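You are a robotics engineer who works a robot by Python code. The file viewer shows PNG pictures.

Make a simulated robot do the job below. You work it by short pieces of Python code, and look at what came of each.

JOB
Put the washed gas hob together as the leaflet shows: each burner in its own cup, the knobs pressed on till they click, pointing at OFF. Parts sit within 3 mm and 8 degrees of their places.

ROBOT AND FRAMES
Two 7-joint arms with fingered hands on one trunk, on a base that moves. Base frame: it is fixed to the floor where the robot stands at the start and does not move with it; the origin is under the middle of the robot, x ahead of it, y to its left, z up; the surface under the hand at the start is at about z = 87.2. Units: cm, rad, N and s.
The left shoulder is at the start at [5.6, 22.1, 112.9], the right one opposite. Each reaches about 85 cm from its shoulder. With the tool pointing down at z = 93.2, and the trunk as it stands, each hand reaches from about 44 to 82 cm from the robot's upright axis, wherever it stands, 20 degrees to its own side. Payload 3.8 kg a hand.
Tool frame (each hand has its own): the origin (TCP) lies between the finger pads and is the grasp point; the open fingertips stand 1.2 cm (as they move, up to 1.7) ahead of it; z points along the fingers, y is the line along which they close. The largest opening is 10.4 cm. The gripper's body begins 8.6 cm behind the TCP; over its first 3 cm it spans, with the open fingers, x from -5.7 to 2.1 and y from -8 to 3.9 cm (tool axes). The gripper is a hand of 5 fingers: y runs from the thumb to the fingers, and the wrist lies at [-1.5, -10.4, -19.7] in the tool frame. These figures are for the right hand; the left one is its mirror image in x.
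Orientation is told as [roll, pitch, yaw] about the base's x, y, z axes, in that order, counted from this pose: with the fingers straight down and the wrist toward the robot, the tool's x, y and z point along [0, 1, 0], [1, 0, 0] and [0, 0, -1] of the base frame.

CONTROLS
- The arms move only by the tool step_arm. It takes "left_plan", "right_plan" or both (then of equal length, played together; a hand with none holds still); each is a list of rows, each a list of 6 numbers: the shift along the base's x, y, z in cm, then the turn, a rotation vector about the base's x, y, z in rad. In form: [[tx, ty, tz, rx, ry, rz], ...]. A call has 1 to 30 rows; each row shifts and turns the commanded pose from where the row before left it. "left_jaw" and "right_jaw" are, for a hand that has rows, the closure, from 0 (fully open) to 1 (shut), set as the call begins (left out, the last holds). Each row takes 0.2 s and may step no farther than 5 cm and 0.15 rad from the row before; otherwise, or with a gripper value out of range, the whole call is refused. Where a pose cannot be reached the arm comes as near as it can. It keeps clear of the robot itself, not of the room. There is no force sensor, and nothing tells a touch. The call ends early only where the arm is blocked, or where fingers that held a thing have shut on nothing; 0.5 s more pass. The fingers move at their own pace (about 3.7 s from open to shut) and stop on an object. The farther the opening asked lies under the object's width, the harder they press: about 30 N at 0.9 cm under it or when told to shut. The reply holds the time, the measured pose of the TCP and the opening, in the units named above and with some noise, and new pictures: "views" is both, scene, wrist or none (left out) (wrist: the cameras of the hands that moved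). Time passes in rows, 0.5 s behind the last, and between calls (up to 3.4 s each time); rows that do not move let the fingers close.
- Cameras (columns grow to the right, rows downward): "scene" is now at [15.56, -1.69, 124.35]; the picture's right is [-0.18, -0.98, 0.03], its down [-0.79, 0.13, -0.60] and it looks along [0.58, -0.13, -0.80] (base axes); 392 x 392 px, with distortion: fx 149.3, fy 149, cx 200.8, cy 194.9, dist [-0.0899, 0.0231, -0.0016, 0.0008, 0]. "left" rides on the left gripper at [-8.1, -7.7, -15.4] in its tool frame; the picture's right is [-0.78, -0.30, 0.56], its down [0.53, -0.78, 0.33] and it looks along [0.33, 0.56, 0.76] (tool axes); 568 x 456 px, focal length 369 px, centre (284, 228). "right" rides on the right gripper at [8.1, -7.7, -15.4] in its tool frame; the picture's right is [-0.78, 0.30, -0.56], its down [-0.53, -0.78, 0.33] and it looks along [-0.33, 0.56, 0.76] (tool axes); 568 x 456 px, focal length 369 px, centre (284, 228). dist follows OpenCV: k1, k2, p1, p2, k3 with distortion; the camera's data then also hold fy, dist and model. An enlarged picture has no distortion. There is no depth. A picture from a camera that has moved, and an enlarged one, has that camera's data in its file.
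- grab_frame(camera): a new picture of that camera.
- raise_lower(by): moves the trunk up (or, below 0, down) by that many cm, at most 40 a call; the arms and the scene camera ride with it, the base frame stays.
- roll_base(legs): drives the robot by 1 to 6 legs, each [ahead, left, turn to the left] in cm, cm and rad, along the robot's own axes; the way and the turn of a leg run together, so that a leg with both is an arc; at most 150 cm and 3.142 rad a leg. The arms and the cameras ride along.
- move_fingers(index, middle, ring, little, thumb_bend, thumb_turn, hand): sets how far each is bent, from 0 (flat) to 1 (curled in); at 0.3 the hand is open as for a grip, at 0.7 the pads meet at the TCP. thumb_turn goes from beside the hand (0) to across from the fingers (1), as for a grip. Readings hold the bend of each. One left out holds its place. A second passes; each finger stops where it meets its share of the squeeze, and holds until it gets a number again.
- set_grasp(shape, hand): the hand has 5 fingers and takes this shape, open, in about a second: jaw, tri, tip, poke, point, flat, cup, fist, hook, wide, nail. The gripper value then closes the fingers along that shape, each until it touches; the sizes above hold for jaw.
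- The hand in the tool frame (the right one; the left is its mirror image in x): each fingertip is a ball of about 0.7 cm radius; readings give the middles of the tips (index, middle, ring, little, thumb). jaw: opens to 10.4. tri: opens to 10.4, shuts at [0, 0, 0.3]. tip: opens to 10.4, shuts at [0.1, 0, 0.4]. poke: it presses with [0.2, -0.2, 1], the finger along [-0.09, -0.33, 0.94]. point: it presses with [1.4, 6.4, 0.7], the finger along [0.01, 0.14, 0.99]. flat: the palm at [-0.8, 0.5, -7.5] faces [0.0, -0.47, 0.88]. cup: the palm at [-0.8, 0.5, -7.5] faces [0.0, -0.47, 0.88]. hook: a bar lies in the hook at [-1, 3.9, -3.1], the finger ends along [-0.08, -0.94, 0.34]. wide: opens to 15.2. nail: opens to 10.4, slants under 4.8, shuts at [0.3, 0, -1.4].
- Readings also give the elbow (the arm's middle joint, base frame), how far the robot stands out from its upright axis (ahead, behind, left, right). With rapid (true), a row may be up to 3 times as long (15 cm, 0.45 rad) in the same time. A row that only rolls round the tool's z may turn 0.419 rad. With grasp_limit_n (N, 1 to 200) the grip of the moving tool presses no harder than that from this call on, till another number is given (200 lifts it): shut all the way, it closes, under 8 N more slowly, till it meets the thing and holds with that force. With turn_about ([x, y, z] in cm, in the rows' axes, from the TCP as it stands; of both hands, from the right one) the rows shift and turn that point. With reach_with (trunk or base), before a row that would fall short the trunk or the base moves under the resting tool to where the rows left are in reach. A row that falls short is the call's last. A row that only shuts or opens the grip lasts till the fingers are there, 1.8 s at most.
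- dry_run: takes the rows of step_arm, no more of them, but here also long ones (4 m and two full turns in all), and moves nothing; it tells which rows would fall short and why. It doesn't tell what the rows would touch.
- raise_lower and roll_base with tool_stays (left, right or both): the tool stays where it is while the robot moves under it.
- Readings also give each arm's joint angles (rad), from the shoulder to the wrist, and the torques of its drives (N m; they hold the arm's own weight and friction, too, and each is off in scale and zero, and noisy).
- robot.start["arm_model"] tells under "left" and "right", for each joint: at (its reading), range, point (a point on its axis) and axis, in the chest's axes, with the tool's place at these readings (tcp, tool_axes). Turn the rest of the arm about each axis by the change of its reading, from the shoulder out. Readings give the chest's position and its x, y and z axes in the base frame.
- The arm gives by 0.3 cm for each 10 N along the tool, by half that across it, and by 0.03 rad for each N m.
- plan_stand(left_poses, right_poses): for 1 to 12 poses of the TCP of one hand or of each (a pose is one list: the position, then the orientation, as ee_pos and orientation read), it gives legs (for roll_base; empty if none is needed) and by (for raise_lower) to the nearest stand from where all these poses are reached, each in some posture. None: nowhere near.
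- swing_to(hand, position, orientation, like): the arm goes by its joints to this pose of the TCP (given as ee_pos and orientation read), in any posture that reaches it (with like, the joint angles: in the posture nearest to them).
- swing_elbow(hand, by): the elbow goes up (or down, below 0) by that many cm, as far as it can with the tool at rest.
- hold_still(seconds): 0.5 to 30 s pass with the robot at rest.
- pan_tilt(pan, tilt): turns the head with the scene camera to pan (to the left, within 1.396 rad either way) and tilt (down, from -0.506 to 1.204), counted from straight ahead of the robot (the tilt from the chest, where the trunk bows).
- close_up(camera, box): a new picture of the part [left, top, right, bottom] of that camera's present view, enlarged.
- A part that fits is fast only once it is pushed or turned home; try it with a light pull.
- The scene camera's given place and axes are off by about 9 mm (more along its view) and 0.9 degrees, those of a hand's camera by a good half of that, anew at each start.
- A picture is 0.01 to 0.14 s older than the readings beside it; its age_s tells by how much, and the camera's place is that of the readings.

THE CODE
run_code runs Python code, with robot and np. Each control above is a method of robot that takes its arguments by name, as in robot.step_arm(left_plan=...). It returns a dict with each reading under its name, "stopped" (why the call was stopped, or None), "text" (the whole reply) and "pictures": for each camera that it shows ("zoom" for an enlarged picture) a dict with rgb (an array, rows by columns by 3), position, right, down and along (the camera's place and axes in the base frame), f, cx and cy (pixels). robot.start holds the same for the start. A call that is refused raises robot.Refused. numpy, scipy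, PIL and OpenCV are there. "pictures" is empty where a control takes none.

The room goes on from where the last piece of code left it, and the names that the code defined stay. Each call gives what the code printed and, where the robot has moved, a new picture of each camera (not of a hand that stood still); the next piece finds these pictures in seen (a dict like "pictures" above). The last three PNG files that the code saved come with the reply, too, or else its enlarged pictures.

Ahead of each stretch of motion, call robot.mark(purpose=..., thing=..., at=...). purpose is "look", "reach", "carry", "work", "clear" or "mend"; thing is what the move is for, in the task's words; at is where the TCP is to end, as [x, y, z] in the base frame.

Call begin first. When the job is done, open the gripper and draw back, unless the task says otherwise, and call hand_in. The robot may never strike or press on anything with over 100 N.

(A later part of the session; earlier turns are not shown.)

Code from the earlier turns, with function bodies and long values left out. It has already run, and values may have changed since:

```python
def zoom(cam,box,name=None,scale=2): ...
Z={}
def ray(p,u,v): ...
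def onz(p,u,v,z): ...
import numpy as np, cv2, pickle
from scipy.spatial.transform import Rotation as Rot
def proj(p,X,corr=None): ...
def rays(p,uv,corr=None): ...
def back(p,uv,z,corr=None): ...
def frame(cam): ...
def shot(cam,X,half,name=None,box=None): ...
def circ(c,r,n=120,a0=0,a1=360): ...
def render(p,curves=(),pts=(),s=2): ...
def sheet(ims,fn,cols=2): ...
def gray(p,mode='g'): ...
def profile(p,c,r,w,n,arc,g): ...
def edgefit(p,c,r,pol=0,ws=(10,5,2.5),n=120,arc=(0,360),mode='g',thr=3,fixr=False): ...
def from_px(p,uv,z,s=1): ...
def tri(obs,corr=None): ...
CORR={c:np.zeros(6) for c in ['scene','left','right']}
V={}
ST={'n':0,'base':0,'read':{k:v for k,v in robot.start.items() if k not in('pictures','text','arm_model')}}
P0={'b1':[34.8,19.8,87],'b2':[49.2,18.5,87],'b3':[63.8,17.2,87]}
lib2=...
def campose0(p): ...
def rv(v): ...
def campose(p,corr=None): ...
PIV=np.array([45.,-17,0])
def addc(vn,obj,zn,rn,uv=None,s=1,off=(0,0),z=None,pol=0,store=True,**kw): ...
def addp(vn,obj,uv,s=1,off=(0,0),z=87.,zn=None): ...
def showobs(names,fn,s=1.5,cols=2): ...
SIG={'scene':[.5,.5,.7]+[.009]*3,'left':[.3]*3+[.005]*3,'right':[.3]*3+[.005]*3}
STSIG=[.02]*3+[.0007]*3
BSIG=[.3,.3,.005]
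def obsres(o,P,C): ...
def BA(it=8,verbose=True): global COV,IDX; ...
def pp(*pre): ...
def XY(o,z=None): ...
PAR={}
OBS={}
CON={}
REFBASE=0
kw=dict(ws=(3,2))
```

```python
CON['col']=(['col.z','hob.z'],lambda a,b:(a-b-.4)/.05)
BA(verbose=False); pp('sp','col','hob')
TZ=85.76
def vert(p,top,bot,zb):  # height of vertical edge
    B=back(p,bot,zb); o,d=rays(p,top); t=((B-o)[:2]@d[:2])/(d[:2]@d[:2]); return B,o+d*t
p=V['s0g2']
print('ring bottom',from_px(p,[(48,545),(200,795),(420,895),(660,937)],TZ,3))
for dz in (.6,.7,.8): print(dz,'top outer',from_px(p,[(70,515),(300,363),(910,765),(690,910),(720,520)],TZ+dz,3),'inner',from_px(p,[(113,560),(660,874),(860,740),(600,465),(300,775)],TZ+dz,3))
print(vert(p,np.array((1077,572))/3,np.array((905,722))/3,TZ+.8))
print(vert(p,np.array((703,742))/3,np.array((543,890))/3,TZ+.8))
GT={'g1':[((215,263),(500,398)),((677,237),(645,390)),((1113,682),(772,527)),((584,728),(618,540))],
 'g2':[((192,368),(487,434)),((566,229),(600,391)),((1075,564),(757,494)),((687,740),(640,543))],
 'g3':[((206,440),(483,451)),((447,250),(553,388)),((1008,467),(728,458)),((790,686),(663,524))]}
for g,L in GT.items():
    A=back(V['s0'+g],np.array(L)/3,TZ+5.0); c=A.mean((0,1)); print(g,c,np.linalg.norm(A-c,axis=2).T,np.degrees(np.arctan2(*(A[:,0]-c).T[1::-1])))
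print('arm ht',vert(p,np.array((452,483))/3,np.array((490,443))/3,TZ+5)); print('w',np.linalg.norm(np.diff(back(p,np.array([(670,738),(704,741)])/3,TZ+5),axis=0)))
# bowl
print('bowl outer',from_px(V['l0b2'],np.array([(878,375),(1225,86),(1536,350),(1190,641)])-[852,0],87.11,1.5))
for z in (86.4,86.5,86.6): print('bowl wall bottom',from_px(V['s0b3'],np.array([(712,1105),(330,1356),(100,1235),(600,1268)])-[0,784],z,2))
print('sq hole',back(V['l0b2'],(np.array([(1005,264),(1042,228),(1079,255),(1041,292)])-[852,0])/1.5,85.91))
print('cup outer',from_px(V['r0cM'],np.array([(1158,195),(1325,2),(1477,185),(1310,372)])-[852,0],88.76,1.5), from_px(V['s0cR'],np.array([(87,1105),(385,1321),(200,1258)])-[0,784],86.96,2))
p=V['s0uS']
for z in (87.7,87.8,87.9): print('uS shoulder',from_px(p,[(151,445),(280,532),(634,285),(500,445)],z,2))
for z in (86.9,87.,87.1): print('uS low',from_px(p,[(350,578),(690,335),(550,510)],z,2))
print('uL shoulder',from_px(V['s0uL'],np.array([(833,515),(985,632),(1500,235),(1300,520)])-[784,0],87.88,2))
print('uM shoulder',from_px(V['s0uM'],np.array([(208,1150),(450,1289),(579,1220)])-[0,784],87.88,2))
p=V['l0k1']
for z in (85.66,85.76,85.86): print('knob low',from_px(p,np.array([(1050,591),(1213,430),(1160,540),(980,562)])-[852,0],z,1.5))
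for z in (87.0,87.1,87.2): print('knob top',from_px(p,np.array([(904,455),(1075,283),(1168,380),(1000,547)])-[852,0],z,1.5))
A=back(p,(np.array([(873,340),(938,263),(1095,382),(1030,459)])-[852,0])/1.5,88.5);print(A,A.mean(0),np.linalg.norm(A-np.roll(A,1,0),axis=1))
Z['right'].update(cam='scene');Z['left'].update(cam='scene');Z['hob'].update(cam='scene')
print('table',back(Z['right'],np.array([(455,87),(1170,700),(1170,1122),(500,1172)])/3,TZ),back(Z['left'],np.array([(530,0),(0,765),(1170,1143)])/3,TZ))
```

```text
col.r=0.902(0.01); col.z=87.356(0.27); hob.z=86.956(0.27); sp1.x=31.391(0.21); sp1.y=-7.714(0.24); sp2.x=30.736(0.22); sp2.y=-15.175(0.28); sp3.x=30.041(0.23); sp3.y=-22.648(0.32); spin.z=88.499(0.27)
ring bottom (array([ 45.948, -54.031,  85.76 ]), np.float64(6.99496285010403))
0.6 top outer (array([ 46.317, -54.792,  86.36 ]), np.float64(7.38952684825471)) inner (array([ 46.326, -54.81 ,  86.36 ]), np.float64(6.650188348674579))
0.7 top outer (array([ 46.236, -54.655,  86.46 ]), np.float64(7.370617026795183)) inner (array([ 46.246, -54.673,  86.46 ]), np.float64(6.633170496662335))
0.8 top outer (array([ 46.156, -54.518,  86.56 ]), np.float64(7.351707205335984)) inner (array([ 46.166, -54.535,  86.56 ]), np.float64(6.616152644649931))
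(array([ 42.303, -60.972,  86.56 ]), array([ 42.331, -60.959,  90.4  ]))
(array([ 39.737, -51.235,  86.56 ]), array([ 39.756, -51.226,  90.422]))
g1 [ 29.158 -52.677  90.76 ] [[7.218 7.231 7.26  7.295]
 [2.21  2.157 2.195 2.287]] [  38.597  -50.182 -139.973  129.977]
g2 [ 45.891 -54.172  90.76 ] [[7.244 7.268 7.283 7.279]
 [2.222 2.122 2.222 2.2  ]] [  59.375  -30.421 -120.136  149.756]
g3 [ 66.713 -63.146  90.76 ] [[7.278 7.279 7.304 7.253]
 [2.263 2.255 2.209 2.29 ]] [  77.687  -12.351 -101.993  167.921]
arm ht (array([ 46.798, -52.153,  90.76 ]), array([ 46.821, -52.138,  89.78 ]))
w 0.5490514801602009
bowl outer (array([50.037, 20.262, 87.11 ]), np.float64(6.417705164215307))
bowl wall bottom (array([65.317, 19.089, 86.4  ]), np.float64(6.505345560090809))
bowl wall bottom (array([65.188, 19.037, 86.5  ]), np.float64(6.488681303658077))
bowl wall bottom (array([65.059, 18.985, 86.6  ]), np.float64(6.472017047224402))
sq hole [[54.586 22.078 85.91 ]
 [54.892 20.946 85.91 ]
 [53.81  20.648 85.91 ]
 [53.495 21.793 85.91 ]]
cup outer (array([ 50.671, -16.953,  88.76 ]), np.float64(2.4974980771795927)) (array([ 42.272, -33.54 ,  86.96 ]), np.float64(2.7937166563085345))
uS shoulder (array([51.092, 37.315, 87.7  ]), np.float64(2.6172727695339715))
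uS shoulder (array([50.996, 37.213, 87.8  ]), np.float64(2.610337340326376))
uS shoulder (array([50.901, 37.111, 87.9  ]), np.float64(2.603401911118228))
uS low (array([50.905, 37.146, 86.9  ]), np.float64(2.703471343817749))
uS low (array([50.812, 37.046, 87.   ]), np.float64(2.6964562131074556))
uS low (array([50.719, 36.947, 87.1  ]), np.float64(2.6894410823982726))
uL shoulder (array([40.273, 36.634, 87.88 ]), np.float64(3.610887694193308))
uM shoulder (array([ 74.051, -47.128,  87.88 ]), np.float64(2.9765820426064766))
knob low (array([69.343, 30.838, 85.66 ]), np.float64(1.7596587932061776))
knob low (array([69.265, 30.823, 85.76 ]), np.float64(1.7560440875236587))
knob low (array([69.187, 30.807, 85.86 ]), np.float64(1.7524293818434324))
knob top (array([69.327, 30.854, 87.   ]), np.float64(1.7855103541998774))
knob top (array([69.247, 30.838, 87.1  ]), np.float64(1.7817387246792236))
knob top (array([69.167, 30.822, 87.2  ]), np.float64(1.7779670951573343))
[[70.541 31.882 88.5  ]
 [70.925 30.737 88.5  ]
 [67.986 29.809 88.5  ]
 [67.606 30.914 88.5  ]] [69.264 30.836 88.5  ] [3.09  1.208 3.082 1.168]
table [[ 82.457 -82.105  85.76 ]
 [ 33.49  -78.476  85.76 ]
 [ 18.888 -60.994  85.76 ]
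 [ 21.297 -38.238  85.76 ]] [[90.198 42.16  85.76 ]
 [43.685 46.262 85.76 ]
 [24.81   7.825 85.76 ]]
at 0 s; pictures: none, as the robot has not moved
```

```python
lib3=r'''
R0T=np.array([[0,1,0],[1,0,0],[0,0,-1.]]).T
def Rtool(rpy): return Rot.from_euler('xyz',rpy).as_matrix()@R0T
def ori(yaw,pitch=0,roll=0): return np.radians([roll,pitch,yaw])
AM=robot.start['arm_model']
def chest(rd=None):
    rd=rd or ST['read']; return np.array(rd['chest position'],float),np.array(rd['chest axes'],float).T
def fk(h,q,ch=None):
    m=AM[h]; t,R=ch or chest(); pts=[]; axs=[]
    for i in range(7):
        a=np.array(m['axis'][i]); a=a/np.linalg.norm(a); p=np.array(m['point'][i]); pts.append(R@p+t); axs.append(R@a)
        Ri=rv(a*(q[i]-m['at'][i])); t=t+R@(p-Ri@p); R=R@Ri
    return R@np.array(m['tcp'])+t,R@np.array(m['tool_axes']).T,np.array(pts),np.array(axs)
def ik(h,X,Rd,q,ch=None,it=40,center=.05):
    q=np.array(q,float); lo,hi=np.array(AM[h]['range']).T
    for k in range(it):
        p,R,pts,axs=fk(h,q,ch); e=np.r_[(X-p)/30,Rot.from_matrix(Rd@R.T).as_rotvec()]
        J=np.r_[np.cross(axs,p-pts).T/30,axs.T]; Ji=J.T@np.linalg.inv(J@J.T+1e-3*np.eye(6))
        u=(q-(lo+hi)/2)/((hi-lo)/2); dq=Ji@e+(np.eye(7)-Ji@J)@(-center*u**5*4)*(k<it-8)
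        q=np.clip(q+dq/max(1,np.abs(dq).max()/.3),lo+.02,hi-.02)
    p,R,pts,axs=fk(h,q,ch)
    return q,np.linalg.norm(X-p),Rot.from_matrix(Rd@R.T).magnitude(),pts[3]
def poses(start,wps,step=3.,rstep=.12):
    """waypoints [x,y,z,yaw,(pitch,roll)] deg; straight segments"""
    out=[]; a=W6(start)
    for w in wps:
        b=W6(w); n=max(1,int(np.ceil(max(np.linalg.norm(b[:3]-a[:3])/step,np.radians(np.linalg.norm(b[3:]-a[3:]))/rstep)-1e-6)))
        out+=[a+(b-a)*k/n for k in range(1,n+1)]; a=b
    return out
def W6(w): return np.r_[np.array(w,float),np.zeros(6-len(w))]
def rows(start,ps):
    out=[]; a=W6(start)
    for b in ps:
        b=W6(b); out.append([float(v) for v in np.r_[b[:3]-a[:3],Rot.from_matrix(Rtool(ori(*b[3:]))@Rtool(ori(*a[3:])).T).as_rotvec()]]); a=b
    return out
def dry(h,wps,start=None):
    start=CMD[h] if start is None else start
    r=robot.dry_run(**{h+'_plan':rows(start,poses(start,wps,60,1.6))}); return r['text']
def sim(h,wps,ch=None,q=None,start=None):
    q=np.array(ST['read'][h+'_joint angles']) if q is None else q; a=CMD[h] if start is None else start
    for w in wps:
        worst=0; zmin=999
        for b in poses(a,[w],4,.15):
            q,e,er,el=ik(h,b[:3],Rtool(ori(*b[3:])),q,ch,it=16); worst=max(worst,e+er*20); zmin=min(zmin,el[2])
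        print(np.round(w,1),'q',np.round(q,2),'err',round(e+er*20,2),round(worst,2),'elbow',np.round(el),round(zmin)); a=w
    return q
'''
open('lib3.py','w').write(lib3); exec(lib3)
CMD={'left':W6([39,32,119,0]),'right':W6([48.85,-9.5,113.2,0])}
for h in CMD: print(fk(h,ST['read'][h+'_joint angles'])[0])
A=[[35,21.6,95,-50],[35,21.6,86,-50],[35,21.6,96,-50],[42.1,-33.3,96,-90],[42.1,-33.3,87,-90]]
B=[[50,20.3,95,-120],[50,20.3,86,-120],[50,20.3,96,-120],[45.2,.6,96,40],[45.2,.6,87,40]]
C=[[65,18.9,95,-70],[65,18.9,86,-70],[65,18.9,96,-70],[50.6,-17,96,0],[50.6,-17,87,0]]
for L in (A,B,C): sim('left',L); print(dry('left',L))
```

```text
[ 38.905  31.995 119.039]
[ 48.698  -9.6   113.217]
[ 35.   21.6  95.  -50. ] q [-0.13  1.2   0.46  2.49  1.53 -1.3  -0.1 ] err 0.35 0.35 elbow [  5.  50. 103.] 103
[ 35.   21.6  86.  -50. ] q [-0.32  1.1   0.31  2.47  1.28 -1.13 -0.22] err 0.0 0.44 elbow [  2.  49. 101.] 101
[ 35.   21.6  96.  -50. ] q [-0.14  1.24  0.5   2.49  1.57 -1.29 -0.09] err 0.17 0.48 elbow [  6.  50. 104.] 101
[ 42.1 -33.3  96.  -90. ] q [-1.13  2.55  1.43  1.6   1.75 -0.75  0.08] err 49.06 49.06 elbow [ 30.  36. 120.] 113
[ 42.1 -33.3  87.  -90. ] q [-1.13  2.55  1.3   1.64  1.6  -0.59  0.16] err 51.73 51.73 elbow [ 31.  36. 119.] 119
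left hand would fall short: row 4, 5 (row 4: the arm would meet the other arm; short by 18.4 cm and 0.227 rad; the last pose is in reach with the trunk moved by -5.0 cm; with reach_with the robot looks for a place from which the rows are in reach)
left fingertips at the last pose, as now bent (base frame): [[41.5, -39.1, 86.7], [43.2, -39.2, 86.6], [44.9, -39.3, 87.0], [46.4, -39.0, 88.9], [42.1, -27.4, 86.8]]
[  50.    20.3   95.  -120. ] q [-1.01  2.34  1.02  1.39  2.54 -1.44 -1.72] err 0.0 0.0 elbow [ 27.  41. 120.] 120
[  50.    20.3   86.  -120. ] q [-1.13  2.39  0.93  1.37  2.56 -1.28 -1.84] err 0.19 0.19 elbow [ 28.  40. 117.] 117
[  50.    20.3   96.  -120. ] q [-1.    2.34  1.03  1.39  2.55 -1.46 -1.7 ] err 0.0 0.0 elbow [ 26.  41. 120.] 118
[45.2  0.6 96.  40. ] q [-1.1   2.55  1.38  1.96  1.33 -1.81  2.29] err 16.79 16.79 elbow [ 30.  36. 120.] 120
[45.2  0.6 87.  40. ] q [-1.13  2.55  1.24  1.98  1.19 -1.7   2.41] err 20.52 20.52 elbow [ 31.  36. 119.] 119
left hand would fall short: row 6, 7 (row 6: joint 1, 2 at its end (1 is at the shoulder); short by 3.6 cm and 0.489 rad; another posture of the arm reaches the last pose; with reach_with the robot looks for a place from which the rows are in reach)
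left fingertips at the last pose, as now bent (base frame): [[50.0, 3.9, 86.7], [49.0, 5.2, 86.6], [48.0, 6.6, 87.0], [46.8, 7.5, 88.9], [40.7, -3.2, 86.8]]
[ 65.   18.9  95.  -70. ] q [-1.13  2.55  1.1   0.96  2.51 -1.09 -1.11] err 1.93 1.93 elbow [ 31.  36. 119.] 119
[ 65.   18.9  86.  -70. ] q [-1.13  2.55  0.91  0.96  2.71 -0.92 -1.28] err 9.13 9.13 elbow [ 31.  37. 118.] 118
[ 65.   18.9  96.  -70. ] q [-1.13  2.55  1.12  0.96  2.49 -1.11 -1.09] err 1.3 5.77 elbow [ 31.  36. 119.] 118
[ 50.6 -17.   96.    0. ] q [-1.13  2.55  1.42  1.75  1.14 -1.48  1.76] err 38.24 38.24 elbow [ 30.  36. 120.] 119
[ 50.6 -17.   87.    0. ] q [-1.13  2.55  1.28  1.79  1.01 -1.38  1.9 ] err 41.32 41.32 elbow [ 31.  36. 119.] 119
left hand would fall short: row 2, 3, 4, 5 (row 2: joint 1, 2 at its end (1 is at the shoulder); short by 5.7 cm and 0.0 rad; another posture of the arm reaches the last pose; with reach_with the robot looks for a place from which the rows are in reach)
left fingertips at the last pose, as now bent (base frame): [[56.4, -17.6, 86.7], [56.5, -15.9, 86.6], [56.6, -14.2, 87.0], [56.3, -12.7, 88.9], [44.7, -17.0, 86.8]]
at 0 s; pictures: scene
```

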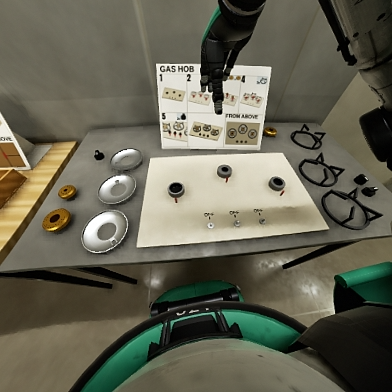

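```python
lib4=r'''
def ik(h,X,Rd,q,ch=None,it=40,center=.05):
    q=np.array(q,float); lo,hi=np.array(AM[h]['range']).T
    for k in range(it):
        p,R,pts,axs=fk(h,q,ch); e=np.r_[(X-p)/30,cv2.Rodrigues(Rd@R.T)[0].ravel()]
        if center==0 and np.abs(e).max()<1e-3: break
        J=np.r_[np.cross(axs,p-pts).T/30,axs.T]; free=np.ones(7); u=(q-(lo+hi)/2)/((hi-lo)/2)
        for _ in range(3):
            Jf=J*free; Ji=Jf.T@np.linalg.inv(Jf@Jf.T+1e-3*np.eye(6))
            dq=(Ji@e+(np.eye(7)-Ji@Jf)@(-center*u**5*4)*(k<it-8))*free
            bad=((q<=lo+.021)&(dq<0))|((q>=hi-.021)&(dq>0))
            if not bad.any(): break
            free[bad]=0
        q=np.clip(q+dq/max(1,np.abs(dq).max()/.3),lo+.02,hi-.02)
    p,R,pts,axs=fk(h,q,ch)
    return q,np.linalg.norm(X-p),Rot.from_matrix(Rd@R.T).magnitude(),pts[3]
def plan2(L=None,R=None,step=3.,rstep=.12):
    P={h:poses(CMD[h],w,step,rstep) for h,w in (('left',L),('right',R)) if w}
    n=max(len(p) for p in P.values())
    return {h:p+[p[-1]]*(n-len(p)) for h,p in P.items()}
def dry2(L=None,R=None):
    P=plan2(L,R,200,3.1); r=robot.dry_run(**{h+'_plan':rows(CMD[h],p) for h,p in P.items()})
    return '\n'.join(l for l in r['text'].split('\n') if 'fingertips' not in l)
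'''
open('lib4.py','w').write(lib4); exec(lib4)
up=lambda L:[L[-2]]
RW=[[55,-56,108,0]]
print(dry2(A+up(A)+C+up(C),RW))
print(dry2(A+up(A)+B+up(B),RW))
print(dry2(A[1:4]+C[1:4]+B[1:],RW))
sim('left',A+up(A)+C+up(C)+B)
```

```text
left hand would fall short: row 4, 5 (row 4: joint 2 at its end (1 is at the shoulder); short by 0.3 cm and 0.0 rad; another posture of the arm reaches the last pose; with reach_with the robot looks for a place from which the rows are in reach)
right hand would fall short: row 1, 2, 3, 4, 5, 6, 7, 8, 9, 10, 11, 12 (row 1: joint 7 at its end (1 is at the shoulder); short by 8.5 cm and 0.0 rad; another posture of the arm reaches the last pose; with reach_with the robot looks for a place from which the rows are in reach)
left hand would fall short: row 4, 5 (row 4: joint 2 at its end (1 is at the shoulder); short by 0.3 cm and 0.0 rad; another posture of the arm reaches the last pose; with reach_with the robot looks for a place from which the rows are in reach)
right hand would fall short: row 1, 2, 3, 4, 5, 6, 7, 8, 9, 10, 11, 12 (row 1: joint 7 at its end (1 is at the shoulder); short by 8.5 cm and 0.0 rad; another posture of the arm reaches the last pose; with reach_with the robot looks for a place from which the rows are in reach)
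left hand would fall short: row 3 (row 3: joint 2 at its end (1 is at the shoulder); short by 0.3 cm and 0.0 rad; another posture of the arm reaches the last pose; with reach_with the robot looks for a place from which the rows are in reach)
right hand would fall short: row 1, 2, 3, 4, 5, 6, 7, 8, 9, 10 (row 1: joint 7 at its end (1 is at the shoulder); short by 8.5 cm and 0.0 rad; another posture of the arm reaches the last pose; with reach_with the robot looks for a place from which the rows are in reach)
[ 35.   21.6  95.  -50. ] q [-0.13  1.21  0.46  2.49  1.54 -1.3  -0.1 ] err 0.17 0.17 elbow [  5.  50. 103.] 103
[ 35.   21.6  86.  -50. ] q [-0.32  1.1   0.31  2.47  1.28 -1.13 -0.22] err 0.0 0.21 elbow [  2.  49. 101.] 101
[ 35.   21.6  96.  -50. ] q [-0.14  1.24  0.5   2.49  1.58 -1.28 -0.09] err 0.08 0.23 elbow [  6.  50. 104.] 101
[ 42.1 -33.3  96.  -90. ] q [-1.13  2.55  1.37  2.13  1.59 -0.45  0.08] err 28.83 28.83 elbow [ 31.  36. 119.] 113
[ 42.1 -33.3  87.  -90. ] q [-1.13  2.55  1.22  2.15  1.47 -0.36  0.13] err 30.52 30.52 elbow [ 31.  36. 119.] 119
[ 42.1 -33.3  96.  -90. ] q [-1.13  2.55  1.37  2.13  1.6  -0.45  0.08] err 28.83 29.83 elbow [ 31.  36. 119.] 119
[ 65.   18.9  95.  -70. ] q [-1.13  2.54  1.07  0.99  2.53 -1.06 -1.11] err 0.33 25.58 elbow [ 31.  36. 119.] 119
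[ 65.   18.9  86.  -70. ] q [-1.13  2.54  0.81  1.11  2.76 -0.82 -1.29] err 2.45 2.45 elbow [ 30.  37. 118.] 118
[ 65.   18.9  96.  -70. ] q [-1.13  2.54  1.1   0.97  2.51 -1.09 -1.09] err 0.24 1.41 elbow [ 31.  36. 119.] 118
[ 50.6 -17.   96.    0. ] q [-1.13  2.55  1.39  2.08  1.06 -1.11  1.62] err 19.5 19.5 elbow [ 31.  36. 119.] 119
[ 50.6 -17.   87.    0. ] q [-1.13  2.55  1.2   2.1   0.94 -0.98  1.73] err 21.28 21.28 elbow [ 31.  36. 119.] 119
[ 50.6 -17.   96.    0. ] q [-1.13  2.55  1.39  2.08  1.06 -1.11  1.62] err 19.5 20.52 elbow [ 31.  36. 119.] 119
[  50.    20.3   95.  -120. ] q [-1.02  2.34  1.03  1.39  2.54 -1.44 -1.71] err 0.0 15.59 elbow [ 27.  41. 120.] 119
[  50.    20.3   86.  -120. ] q [-1.13  2.39  0.92  1.37  2.56 -1.28 -1.84] err 0.0 0.0 elbow [ 28.  40. 117.] 117
[  50.    20.3   96.  -120. ] q [-1.    2.34  1.03  1.39  2.55 -1.46 -1.7 ] err 0.0 0.0 elbow [ 26.  41. 120.] 118
[45.2  0.6 96.  40. ] q [-1.13  2.55  1.43  2.14  1.24 -1.71  2.18] err 8.36 8.36 elbow [ 30.  36. 120.] 119
[45.2  0.6 87.  40. ] q [-1.13  2.55  1.2   2.17  1.13 -1.52  2.29] err 10.04 10.04 elbow [ 31.  36. 119.] 119
at 0 s; pictures: scene
```

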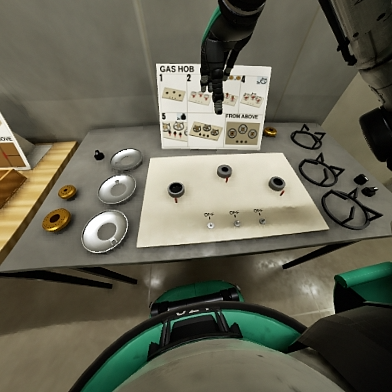

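```python
def tips(h,rd=None):
    rd=rd or ST['read']; return np.array(rd[h+'_ee_pos'])+np.array(rd[h+'_fingertips'])@Rtool(rd[h+'_orientation']).T
def ball(p,X,r=.7,n=40):
    o,R=campose(p); d=X-o; d/=np.linalg.norm(d); a=np.cross(d,R[:,0]); a/=np.linalg.norm(a); b=np.cross(d,a); t=np.linspace(0,6.283,n)[:,None]
    return X+r*(np.cos(t)*a+np.sin(t)*b)
def showtips(p,h,s=1.5): 
    p['gamma']=.6; return render(p,[ball(p,X) for X in tips(h,p['read'])],s=s)
T=tips('right'); TL=tips('left')
ims=[showtips(shot('right',T[1],3.5,'r0f'),'right'),showtips(shot('right',T[4],2.5,'r0t'),'right'),showtips(shot('left',TL[1],3.5,'l0f'),'left'),showtips(shot('left',TL[4],2.5,'l0t'),'left')]
sheet(ims,'a.png'); showtips(shot('scene',T.mean(0),6,'s0f'),'right',3).save('b.png')
def stand(h,L): 
    r=robot.plan_stand(**{h+'_poses':[[float(v) for v in np.r_[W6(w)[:3],ori(*W6(w)[3:])]] for w in L]}); return r['text']
print(stand('right',[[74,-47,87.5,0],[42,-33,89,0],[67,-61,90,-12]]))
print(stand('right',[[39,-69,88,-96],[31,-15,90,85],[33.7,-67.7,88,-4]]))
print(stand('left',[[69.3,30.8,88,107],[31.4,-7.7,90,-95]]))
```

```text
legs: [[7.5, -30.0, 0.0]]
by: 0.0
legs: []
by: 0.0
legs: [[15.0, 7.5, 0.0], [0.0, 0.0, -0.262]]
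by: 0.0
at 0 s; pictures: scene, a.png, b.png
```

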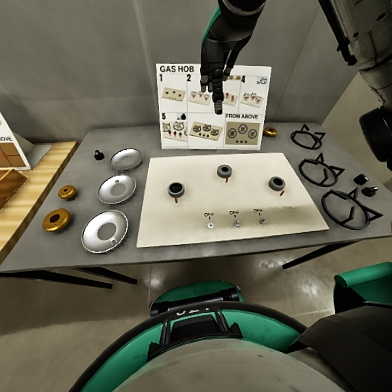

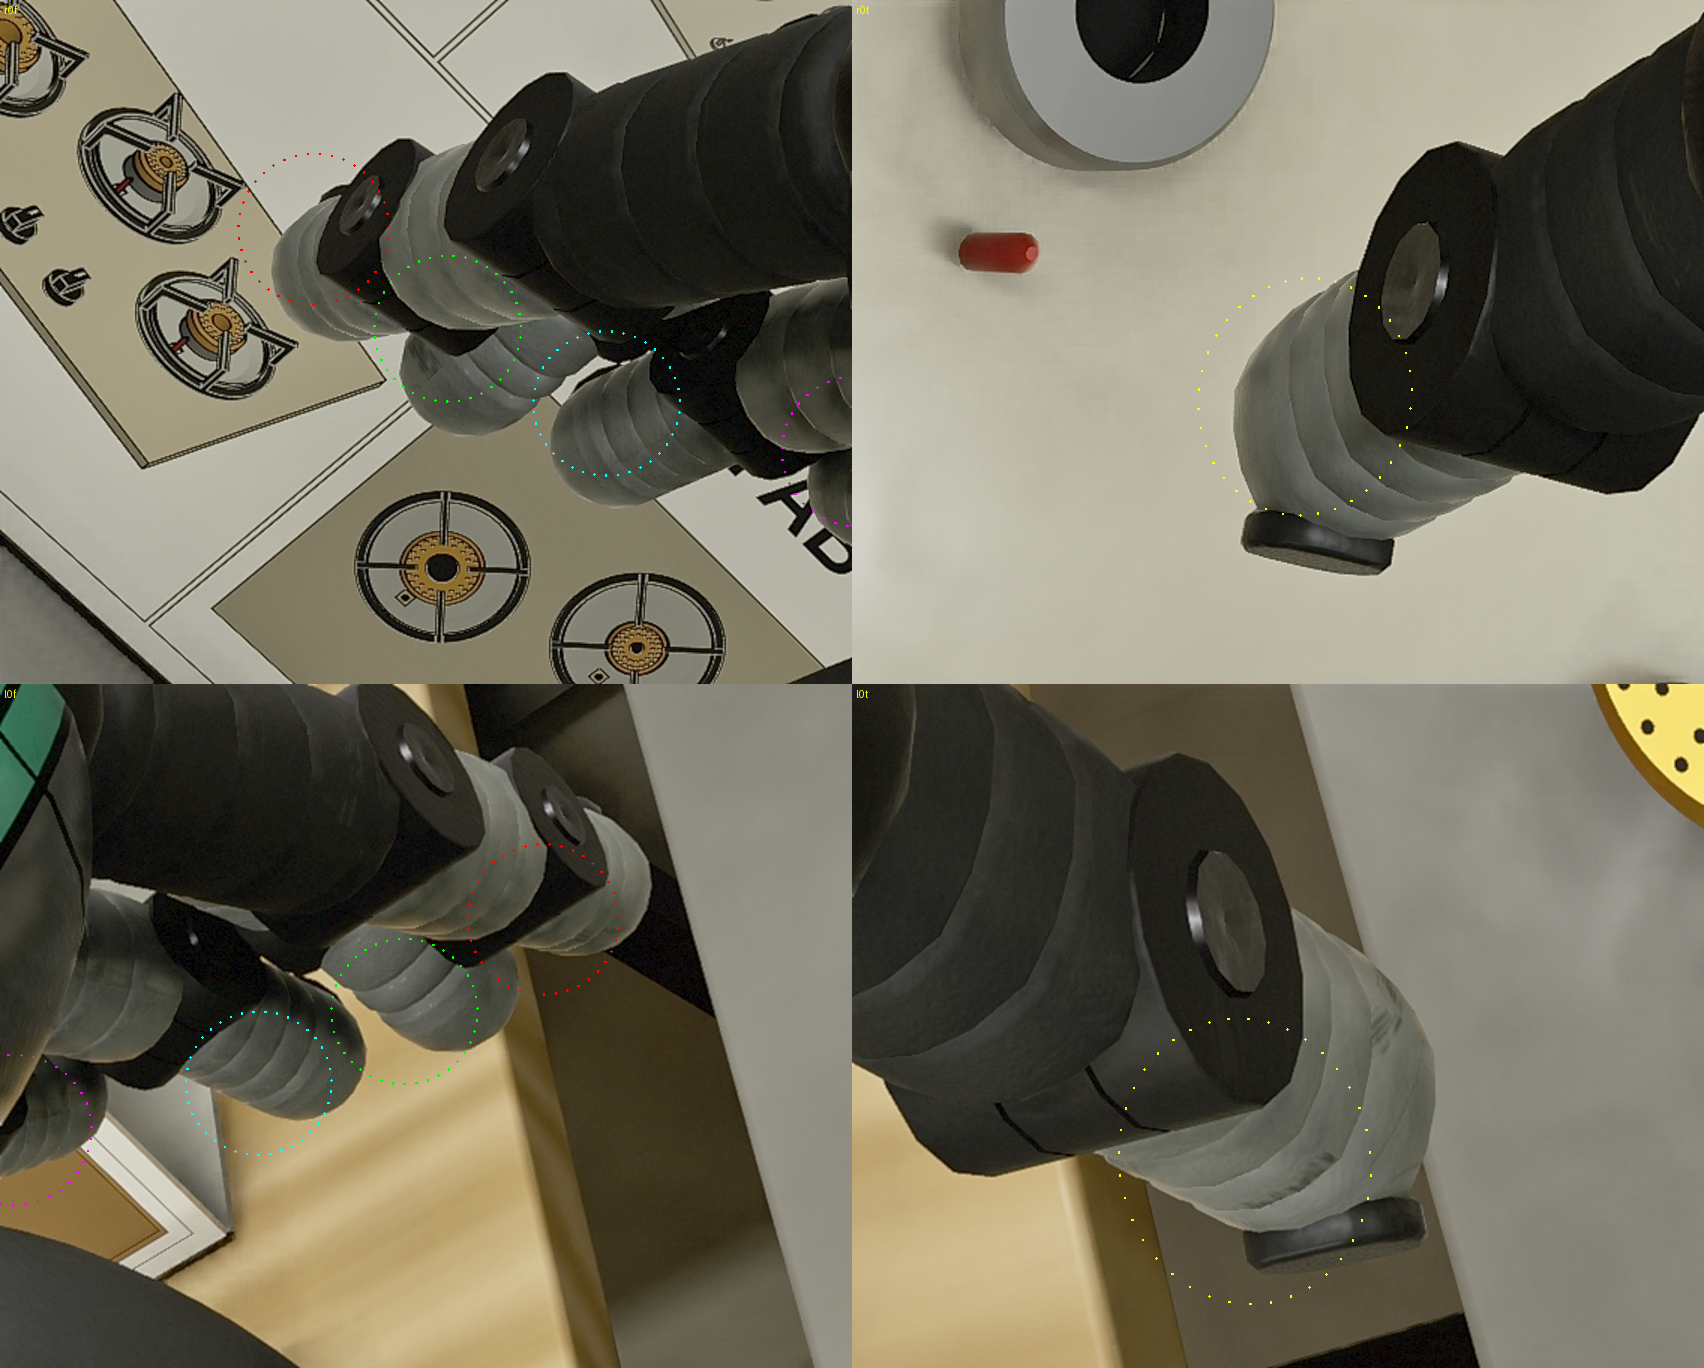

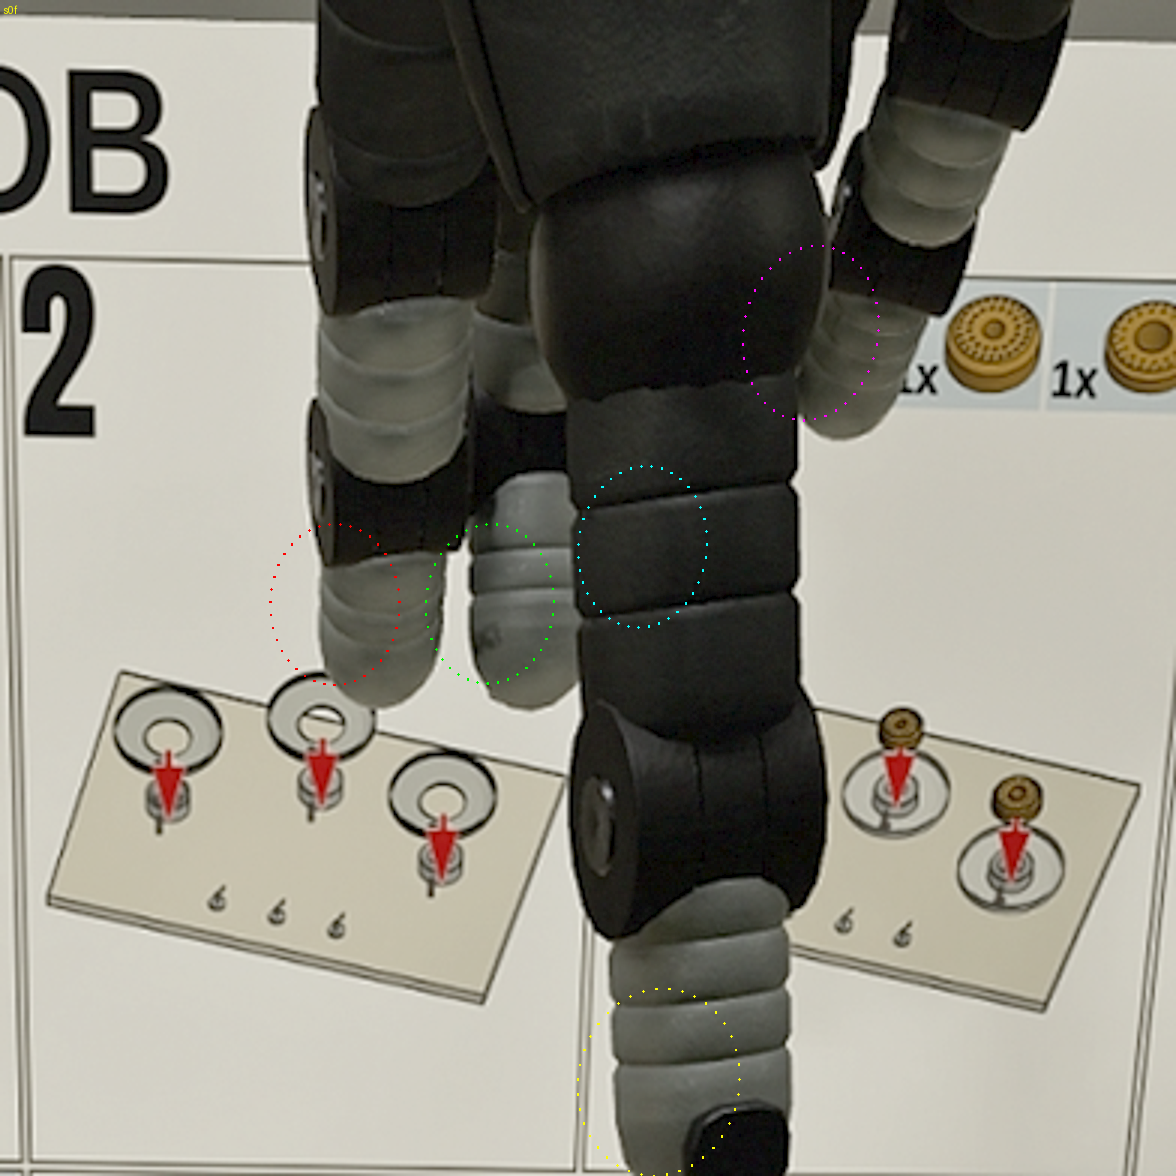

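```python
def addtip(vn,h,i,uv,s,off=(0,0),sg=.06):
    p=V[vn]; X=tips(h,p['read'])[i]; o=f"tip{h}{i}_{p['st']}"
    for k,v in zip('xyz',X): PAR[o+'.'+k]=v
    addp(vn,o,uv,s,off); CON[o]=([o+'.x',o+'.y',o+'.z'],lambda *a,X=X:(np.array(a)-X)/sg)
addtip('r0f','right',0,(340,272),1.5);addtip('r0f','right',1,(467,369),1.5);addtip('r0f','right',2,(616,440),1.5);addtip('r0t','right',4,(1348,415),1.5,(852,0),.1)
addtip('l0f','left',0,(583,887),1.5,(0,684));addtip('l0f','left',1,(452,985),1.5,(0,684));addtip('l0f','left',2,(300,1054),1.5,(0,684));addtip('l0t','left',4,(1300,1095),1.5,(852,684),.1)
addtip('s0f','right',0,(380,633),3);addtip('s0f','right',1,(529,636),3)
BA(); pp('b','c','h','k','p','s','u','lf')
for h in ['left']:
  for y in (-70,-80,-90,-100,-110):
    A=[[35,21.6,95,y+40],[35,21.6,86,y+40],[35,21.6,94,y+40],[42.1,-33.7,94,y],[42.1,-33.7,87,y]]
    print(y,dry2(A,[[40,-55,125,30]])[:260])
```

```text
chi2 43.8 n 89 worst [('right', 10.2), ('scene', 10.1), (('l0b1', 'uL', 'uL.r'), 2.0), ('left', 1.7), (('r0cL', 'cL', 'cL.r'), 1.7), (('s0uL', 'uL', 'uL.r'), 1.0)]
scene [-0.659 -0.226 -1.545] [-0.54  -0.756  0.094] +- [0.092 0.072 0.066]
left [-0.109 -0.119 -0.161] [-0.128 -0.237 -0.141] +- [0.064 0.06  0.092]
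right [-0.427 -0.333 -0.554] [-0.268  0.04  -0.462] +- [0.054 0.06  0.066]
b1.x=34.933(0.07); b1.y=21.963(0.06); b2.x=49.900(0.08); b2.y=20.681(0.05); b3.x=64.867(0.10); b3.y=19.390(0.06); bowl.rh=2.710(0.01); bowl.ri=6.143(0.01); bowl.zh=86.212(0.11); bowl.zr=87.410(0.10); burn.z=88.580(0.12); cL.r=2.042(0.01); cL.x=45.167(0.06); cL.y=0.999(0.05); cM.r=1.243(0.01); cM.x=50.671(0.08); cM.y=-16.541(0.06); cR.r=1.645(0.01); cR.x=42.235(0.09); cR.y=-32.879(0.11); col.r=0.902(0.00); col.z=87.612(0.11); cup.z=89.026(0.08); h1.x=31.411(0.07); h1.y=19.472(0.08); h2.x=54.049(0.09); h2.y=21.788(0.06); h3.x=63.741(0.11); h3.y=23.546(0.07); hob.z=87.212(0.09); hole.z=86.211(0.12); k1a.x=68.987(0.13); k1a.y=31.266(0.08); k1b.x=67.700(0.13); k1b.y=30.868(0.08); k2a.x=39.177(0.17); k2a.y=-68.918(0.36); k2b.x=37.912(0.17); k2b.y=-68.792(0.35); k3a.x=33.931(0.16); k3a.y=-67.574(0.35); k3b.x=33.846(0.17); k3b.y=-68.863(0.36); knob.z=88.823(0.12); lf1.x=69.824(0.12); lf1.y=4.379(0.06); lf1.z=87.167(0.12); lf2.x=69.669(0.12); lf2.y=5.341(0.06); lf2.z=86.532(0.12); lf3.x=77.107(0.19); lf3.y=-38.579(0.19); lf3.z=112.580(0.08); lf4.x=77.454(0.20); lf4.y=-27.659(0.14); lf4.z=109.929(0.09); pL.x=40.893(0.07); pL.y=1.373(0.05); pM.x=46.391(0.08); pM.y=-16.166(0.07); pR.x=37.959(0.10); pR.y=-32.507(0.11); pin.z=89.603(0.09); sp1.x=31.388(0.07); sp1.y=-7.348(0.07); sp2.x=30.759(0.07); sp2.y=-14.815(0.08); sp3.x=30.090(0.08); sp3.y=-22.297(0.09); spin.z=88.755(0.11); uL.r=1.394(0.01); uL.x=40.044(0.08); uL.y=36.970(0.08); uM.r=0.997(0.02); uM.x=74.235(0.24); uM.y=-46.632(0.23); uS.r=0.595(0.01); uS.x=50.630(0.09); uS.y=37.461(0.08)
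-70 left hand would fall short: row 1, 2, 3, 4 (row 1: joint 4 at its end (1 is at the shoulder); short by 8.9 cm and 0.175 rad; another posture of the arm reaches the last pose; with reach_with the robot looks for a place from which the rows are in reach)
right h
-80 left hand would fall short: row 1, 2, 3, 4 (row 1: joint 4 at its end (1 is at the shoulder); short by 6.3 cm and 0.157 rad; another posture of the arm reaches the last pose; with reach_with the robot looks for a place from which the rows are in reach)
right h
-90 left hand would fall short: row 4, 5 (row 4: joint 2 at its end (1 is at the shoulder); short by 0.8 cm and 0.017 rad; the last pose is in reach with the trunk moved by -5.0 cm; with reach_with the robot looks for a place from which the rows are in reach)
righ
-100 left hand would fall short: row 4, 5 (row 4: joint 2 at its end (1 is at the shoulder); short by 1.8 cm and 0.017 rad; no clear posture reaches the last pose from here; it does with the base 10.0 cm ahead and 0.0 to the left; it does with the tool turned by [-
-110 left hand would fall short: row 4, 5 (row 4: joint 2 at its end (1 is at the shoulder); short by 3.0 cm and 0.035 rad; no clear posture reaches the last pose from here; it does with the base 10.0 cm ahead and 0.0 to the left; it does with the tool turned by [-
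at 0 s; pictures: scene
```

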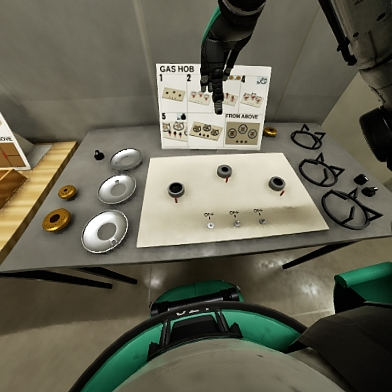

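```python
CON['hob']=(['hob.z'],lambda z:(z-87.2)/.05)
BA(verbose=False)
p=shot('scene',None,0,'floor',box=[80,200,380,392]); p['gamma']=.55; render(p,s=3).save('a.png')
def stand2(h,L,d=(0,0,0)):
    Rm=rv([0,0,-np.radians(d[2])]); return stand(h,[np.r_[Rm@(np.array(w[:3])-[d[0],d[1],0]),w[3]-d[2]] for w in L]).replace('\n',' ')
for d in [(0,-12,0),(2,-14,0)]:
  for h,n,X,ys in [('right','uM',[74.2,-46.6,88],range(-60,31,15)),('right','g3',[66.4,-66.5,90.5],[-12]),('right','g3b',[67.8,-60,90.5],[-12]),('left','k1',[69.1,31.3,87.3],range(-75,121,15)),('left','b3',[64.9,19.4,86.3],range(-90,1,15)),('left','sp1',[31.4,-7.3,89],range(-240,91,30))]:
    print(d,n,[y for y in ys if stand2(h,[X+[y]],d).startswith('legs: [] by: 0.0')])
```

```text
(0, -12, 0) uM []
(0, -12, 0) g3 []
(0, -12, 0) g3b []
(0, -12, 0) k1 []
(0, -12, 0) b3 []
(0, -12, 0) sp1 [-240, -210, -180, -150, -120, -90, 30, 60, 90]
(2, -14, 0) uM []
(2, -14, 0) g3 []
(2, -14, 0) g3b []
(2, -14, 0) k1 []
(2, -14, 0) b3 [0]
(2, -14, 0) sp1 [-240, -210, -180, -150, -120, -90, 60, 90]
at 0 s; pictures: scene, a.png
```

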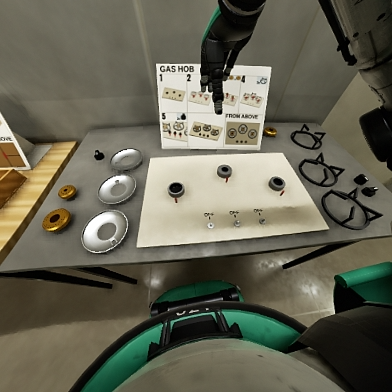

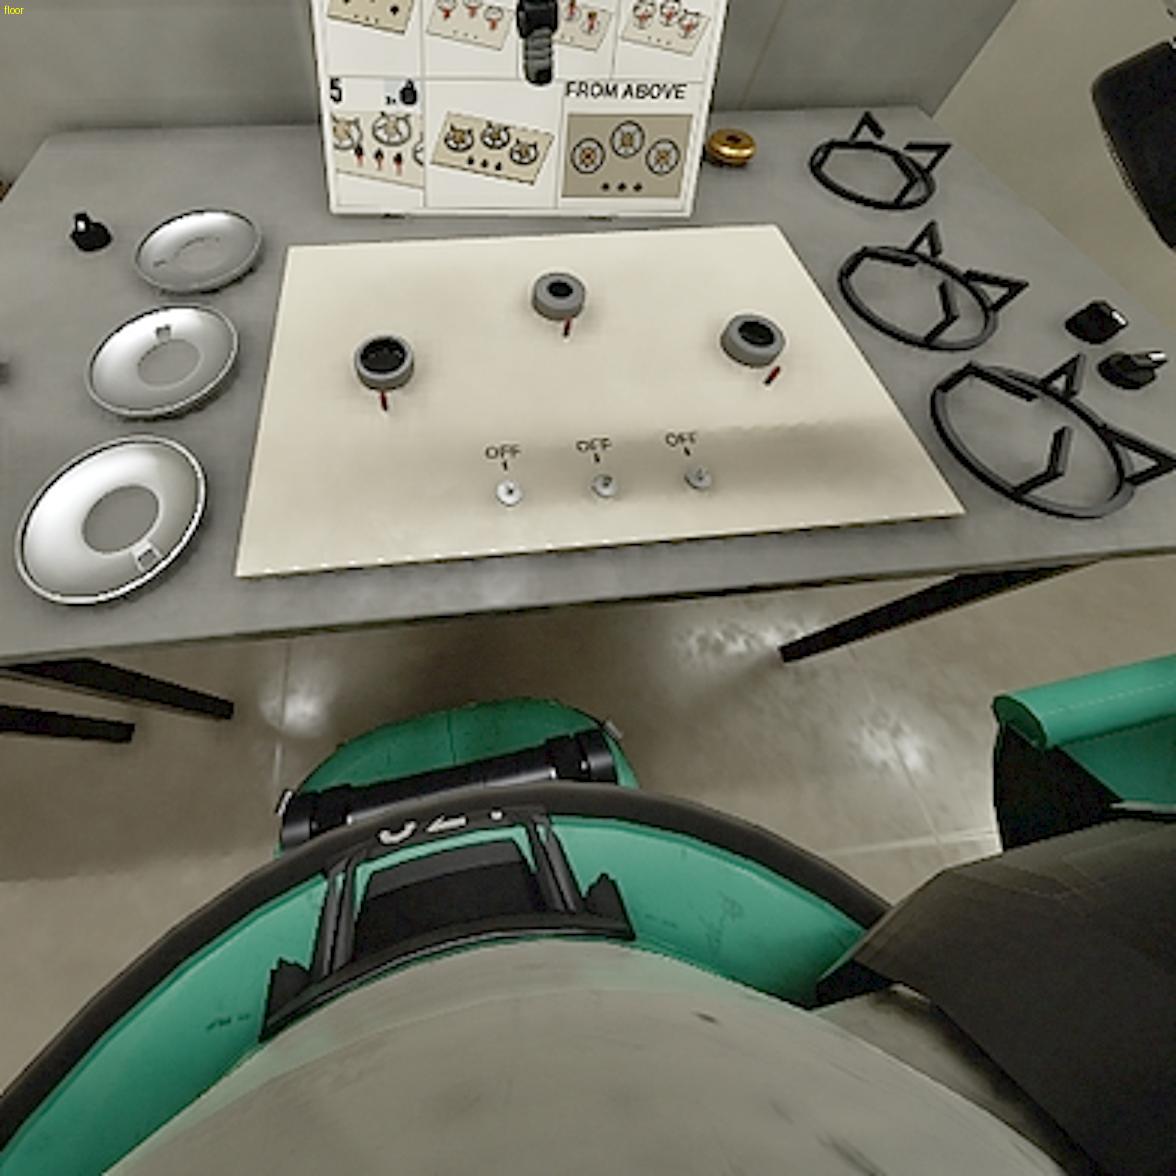

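```python
p=V['floor']
print('feet',back(p,np.array([(785,655),(230,710)])/3,0))
for z in (20,30,45,86,110): print(z,back(p,np.array([(450,708),(280,800),(615,730),(450,762),(450,797),(636,790),(275,850)])/3,z)[:,:2].round(1).tolist())
P=np.array(AM['left']['point']); print(np.linalg.norm(P[3]-P[1]),np.linalg.norm(P[5]-P[3]))
for q4 in (.035,.2,.4,.6,2.4,2.51):
    q=np.array(AM['left']['at']); q[3]=q4; pts=fk('left',q)[2]; print(q4,np.linalg.norm(pts[5]-pts[1]))
def wd(h,w,d=(0,0,0),dz=0):
    w=W6(w); s=1 if h=='left' else -1
    W=w[:3]+Rtool(ori(*w[3:]))@[1.5*s,-10.4,-19.7]; S=rv([0,0,np.radians(d[2])])@[5.55,22.1*s,112.9+dz]+[d[0],d[1],0]; return round(float(np.linalg.norm(W-S)),1)
for d in [(0,0,0),(0,-5,0),(0,-12,0),(2,-12,0),(0,-25,0)]:
    print(d,'uM',wd('right',[74.2,-46.6,88,0],d),'g3',wd('right',[67.8,-60,90.5,-12],d),wd('right',[66.4,-66.5,90.5,-12],d),'k1',[wd('left',[69.1,31.3,87.3,y],d) for y in (-60,0,30,60)],'b3',[wd('left',[64.9,19.4,86.3,y],d) for y in(-70,-45,0)],'cL r',[wd('right',[45,1,92,y],d) for y in (-50,40)])
```

```text
feet [[ 22.633 -72.284   0.   ]
 [ 32.975  42.747   0.   ]]
20 [[23.9, -0.5], [16.5, 27.2], [16.0, -27.0], [16.6, 0.6], [12.2, 1.3], [7.8, -27.6], [10.6, 27.8]]
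30 [[23.1, -0.5], [16.3, 24.6], [15.9, -24.5], [16.4, 0.5], [12.4, 1.1], [8.5, -25.1], [11.0, 25.1]]
45 [[21.8, -0.6], [16.1, 20.6], [15.8, -20.8], [16.2, 0.3], [12.8, 0.8], [9.5, -21.3], [11.7, 21.0]]
86 [[18.3, -0.7], [15.5, 9.7], [15.4, -10.7], [15.6, -0.3], [13.9, -0.0], [12.3, -10.9], [13.3, 9.9]]
110 [[16.3, -0.8], [15.2, 3.3], [15.1, -4.7], [15.2, -0.6], [14.5, -0.5], [13.9, -4.8], [14.3, 3.4]]
29.35203911144846 32.92850740619745
0.035 62.09142528879385
0.2 62.28020822611526
0.4 61.943070906635924
0.6 60.98914655477638
2.4 28.188895828944656
2.51 25.121583306741556
(0, 0, 0) uM 64.0 g3 63.8 66.7 k1 [62.9, 54.5, 54.4, 57.4] b3 [58.1, 53.8, 49.4] cL r [43.7, 35.9]
(0, -5, 0) uM 62.1 g3 61.0 63.6 k1 [64.6, 55.7, 55.1, 57.7] b3 [59.0, 54.6, 49.6] cL r [47.3, 38.3]
(0, -12, 0) uM 60.1 g3 57.6 59.6 k1 [67.5, 58.1, 56.8, 58.8] b3 [60.9, 56.4, 50.6] cL r [52.7, 42.4]
(2, -12, 0) uM 58.2 g3 55.8 57.9 k1 [65.7, 56.3, 54.9, 56.9] b3 [59.0, 54.5, 48.7] cL r [51.5, 40.9]
(0, -25, 0) uM 58.5 g3 53.3 53.8 k1 [74.3, 64.3, 62.0, 62.9] b3 [66.2, 61.7, 54.9] cL r [63.5, 51.7]
at 0 s; pictures: none, as the robot has not moved
```

```python
def upd(r,base=False,show=('left','right')):
    ST['n']+=1
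    if base: ST['base']+=1
    ST['read']={**ST['read'],**{k:v for k,v in r.items() if k not in('pictures','text')}}
    rd=ST['read']
    print('st',ST['n'],'t',rd['time'],'stopped:',r['stopped'])
    for h in show: print(h,rd[h+'_ee_pos'],np.degrees(rd[h+'_orientation']).round(2),'gap',rd[h+'_finger_gap'],'q',rd[h+'_joint angles'],'elbow',rd[h+'_elbow'],'\n  tips',rd[h+'_fingertips'],'bend',rd[h+'_bend'],'tau',rd[h+'_joint torques'])
    return r
robot.mark(purpose='reach',thing='stand in front of the hob, for the first drip bowl',at=[40,20,119])
r=upd(robot.roll_base(legs=[[1,-12,0]]),base=True); print(r['text'])
```

```text
st 1 t 1.9 stopped: None
left [40.02, 20.01, 118.99] [0.06 0.   0.06] gap 10.36 q [0.499, 1.848, 0.407, 2.089, 1.843, -1.515, 0.607] elbow [6.3, 37.78, 122.45] 
  tips [[-0.63, 5.76, 0.25], [1.16, 5.93, 0.34], [2.77, 5.99, -0.01], [4.25, 5.7, -1.85], [0.0, -5.93, 0.17]] bend [0.3, 0.3, 0.3, 0.3, 0.3, 0.97] tau [6.17, 7.79, 5.45, -4.57, -0.65, 0.49, 0.07]
right [49.66, -21.56, 113.29] [ 0.06 -0.06 -0.06] gap 10.38 q [1.766, 0.649, -0.993, 1.948, -1.969, 1.89, -2.049] elbow [31.3, -49.59, 115.55] 
  tips [[0.66, 5.82, 0.32], [-1.08, 5.89, 0.4], [-2.77, 5.95, -0.04], [-4.31, 5.67, -1.92], [-0.04, -5.86, 0.22]] bend [0.3, 0.3, 0.3, 0.3, 0.3, 0.97] tau [11.98, -1.33, 7.34, -1.8, -1.06, -0.26, -0.1]
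time: 1.9
left_ee_pos: [40.02, 20.01, 118.99]
left_orientation: [0.001, 0.0, 0.001]
left_finger_gap: 10.36
left_shape: jaw
left_bend: [0.3, 0.3, 0.3, 0.3, 0.3, 0.97]
left_fingertips: [[-0.63, 5.76, 0.25], [1.16, 5.93, 0.34], [2.77, 5.99, -0.01], [4.25, 5.7, -1.85], [0.0, -5.93, 0.17]]
left_joint angles: [0.499, 1.848, 0.407, 2.089, 1.843, -1.515, 0.607]
left_joint torques: [6.17, 7.79, 5.45, -4.57, -0.65, 0.49, 0.07]
left_elbow: [6.3, 37.78, 122.45]
right_ee_pos: [49.66, -21.56, 113.29]
right_orientation: [0.001, -0.001, -0.001]
right_finger_gap: 10.38
right_shape: jaw
right_bend: [0.3, 0.3, 0.3, 0.3, 0.3, 0.97]
right_fingertips: [[0.66, 5.82, 0.32], [-1.08, 5.89, 0.4], [-2.77, 5.95, -0.04], [-4.31, 5.67, -1.92], [-0.04, -5.86, 0.22]]
right_joint angles: [1.766, 0.649, -0.993, 1.948, -1.969, 1.89, -2.049]
right_joint torques: [11.98, -1.33, 7.34, -1.8, -1.06, -0.26, -0.1]
right_elbow: [31.3, -49.59, 115.55]
trunk travel left (down, up): [-20.9, 24.8]
robot x, y, heading: [0.95, -11.97, 0.0]
stands out: [56.3, 32.8, 57.5, 45.1]
chest position: [2.53, -11.9, 113.53]
chest axes: [[0.987, -0.0004, -0.1607], [0.0003, 1.0, -0.0007], [0.1607, 0.0007, 0.987]]
head pan, tilt: [-0.187, 0.771]
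at 2 s; pictures: scene, right, left
```

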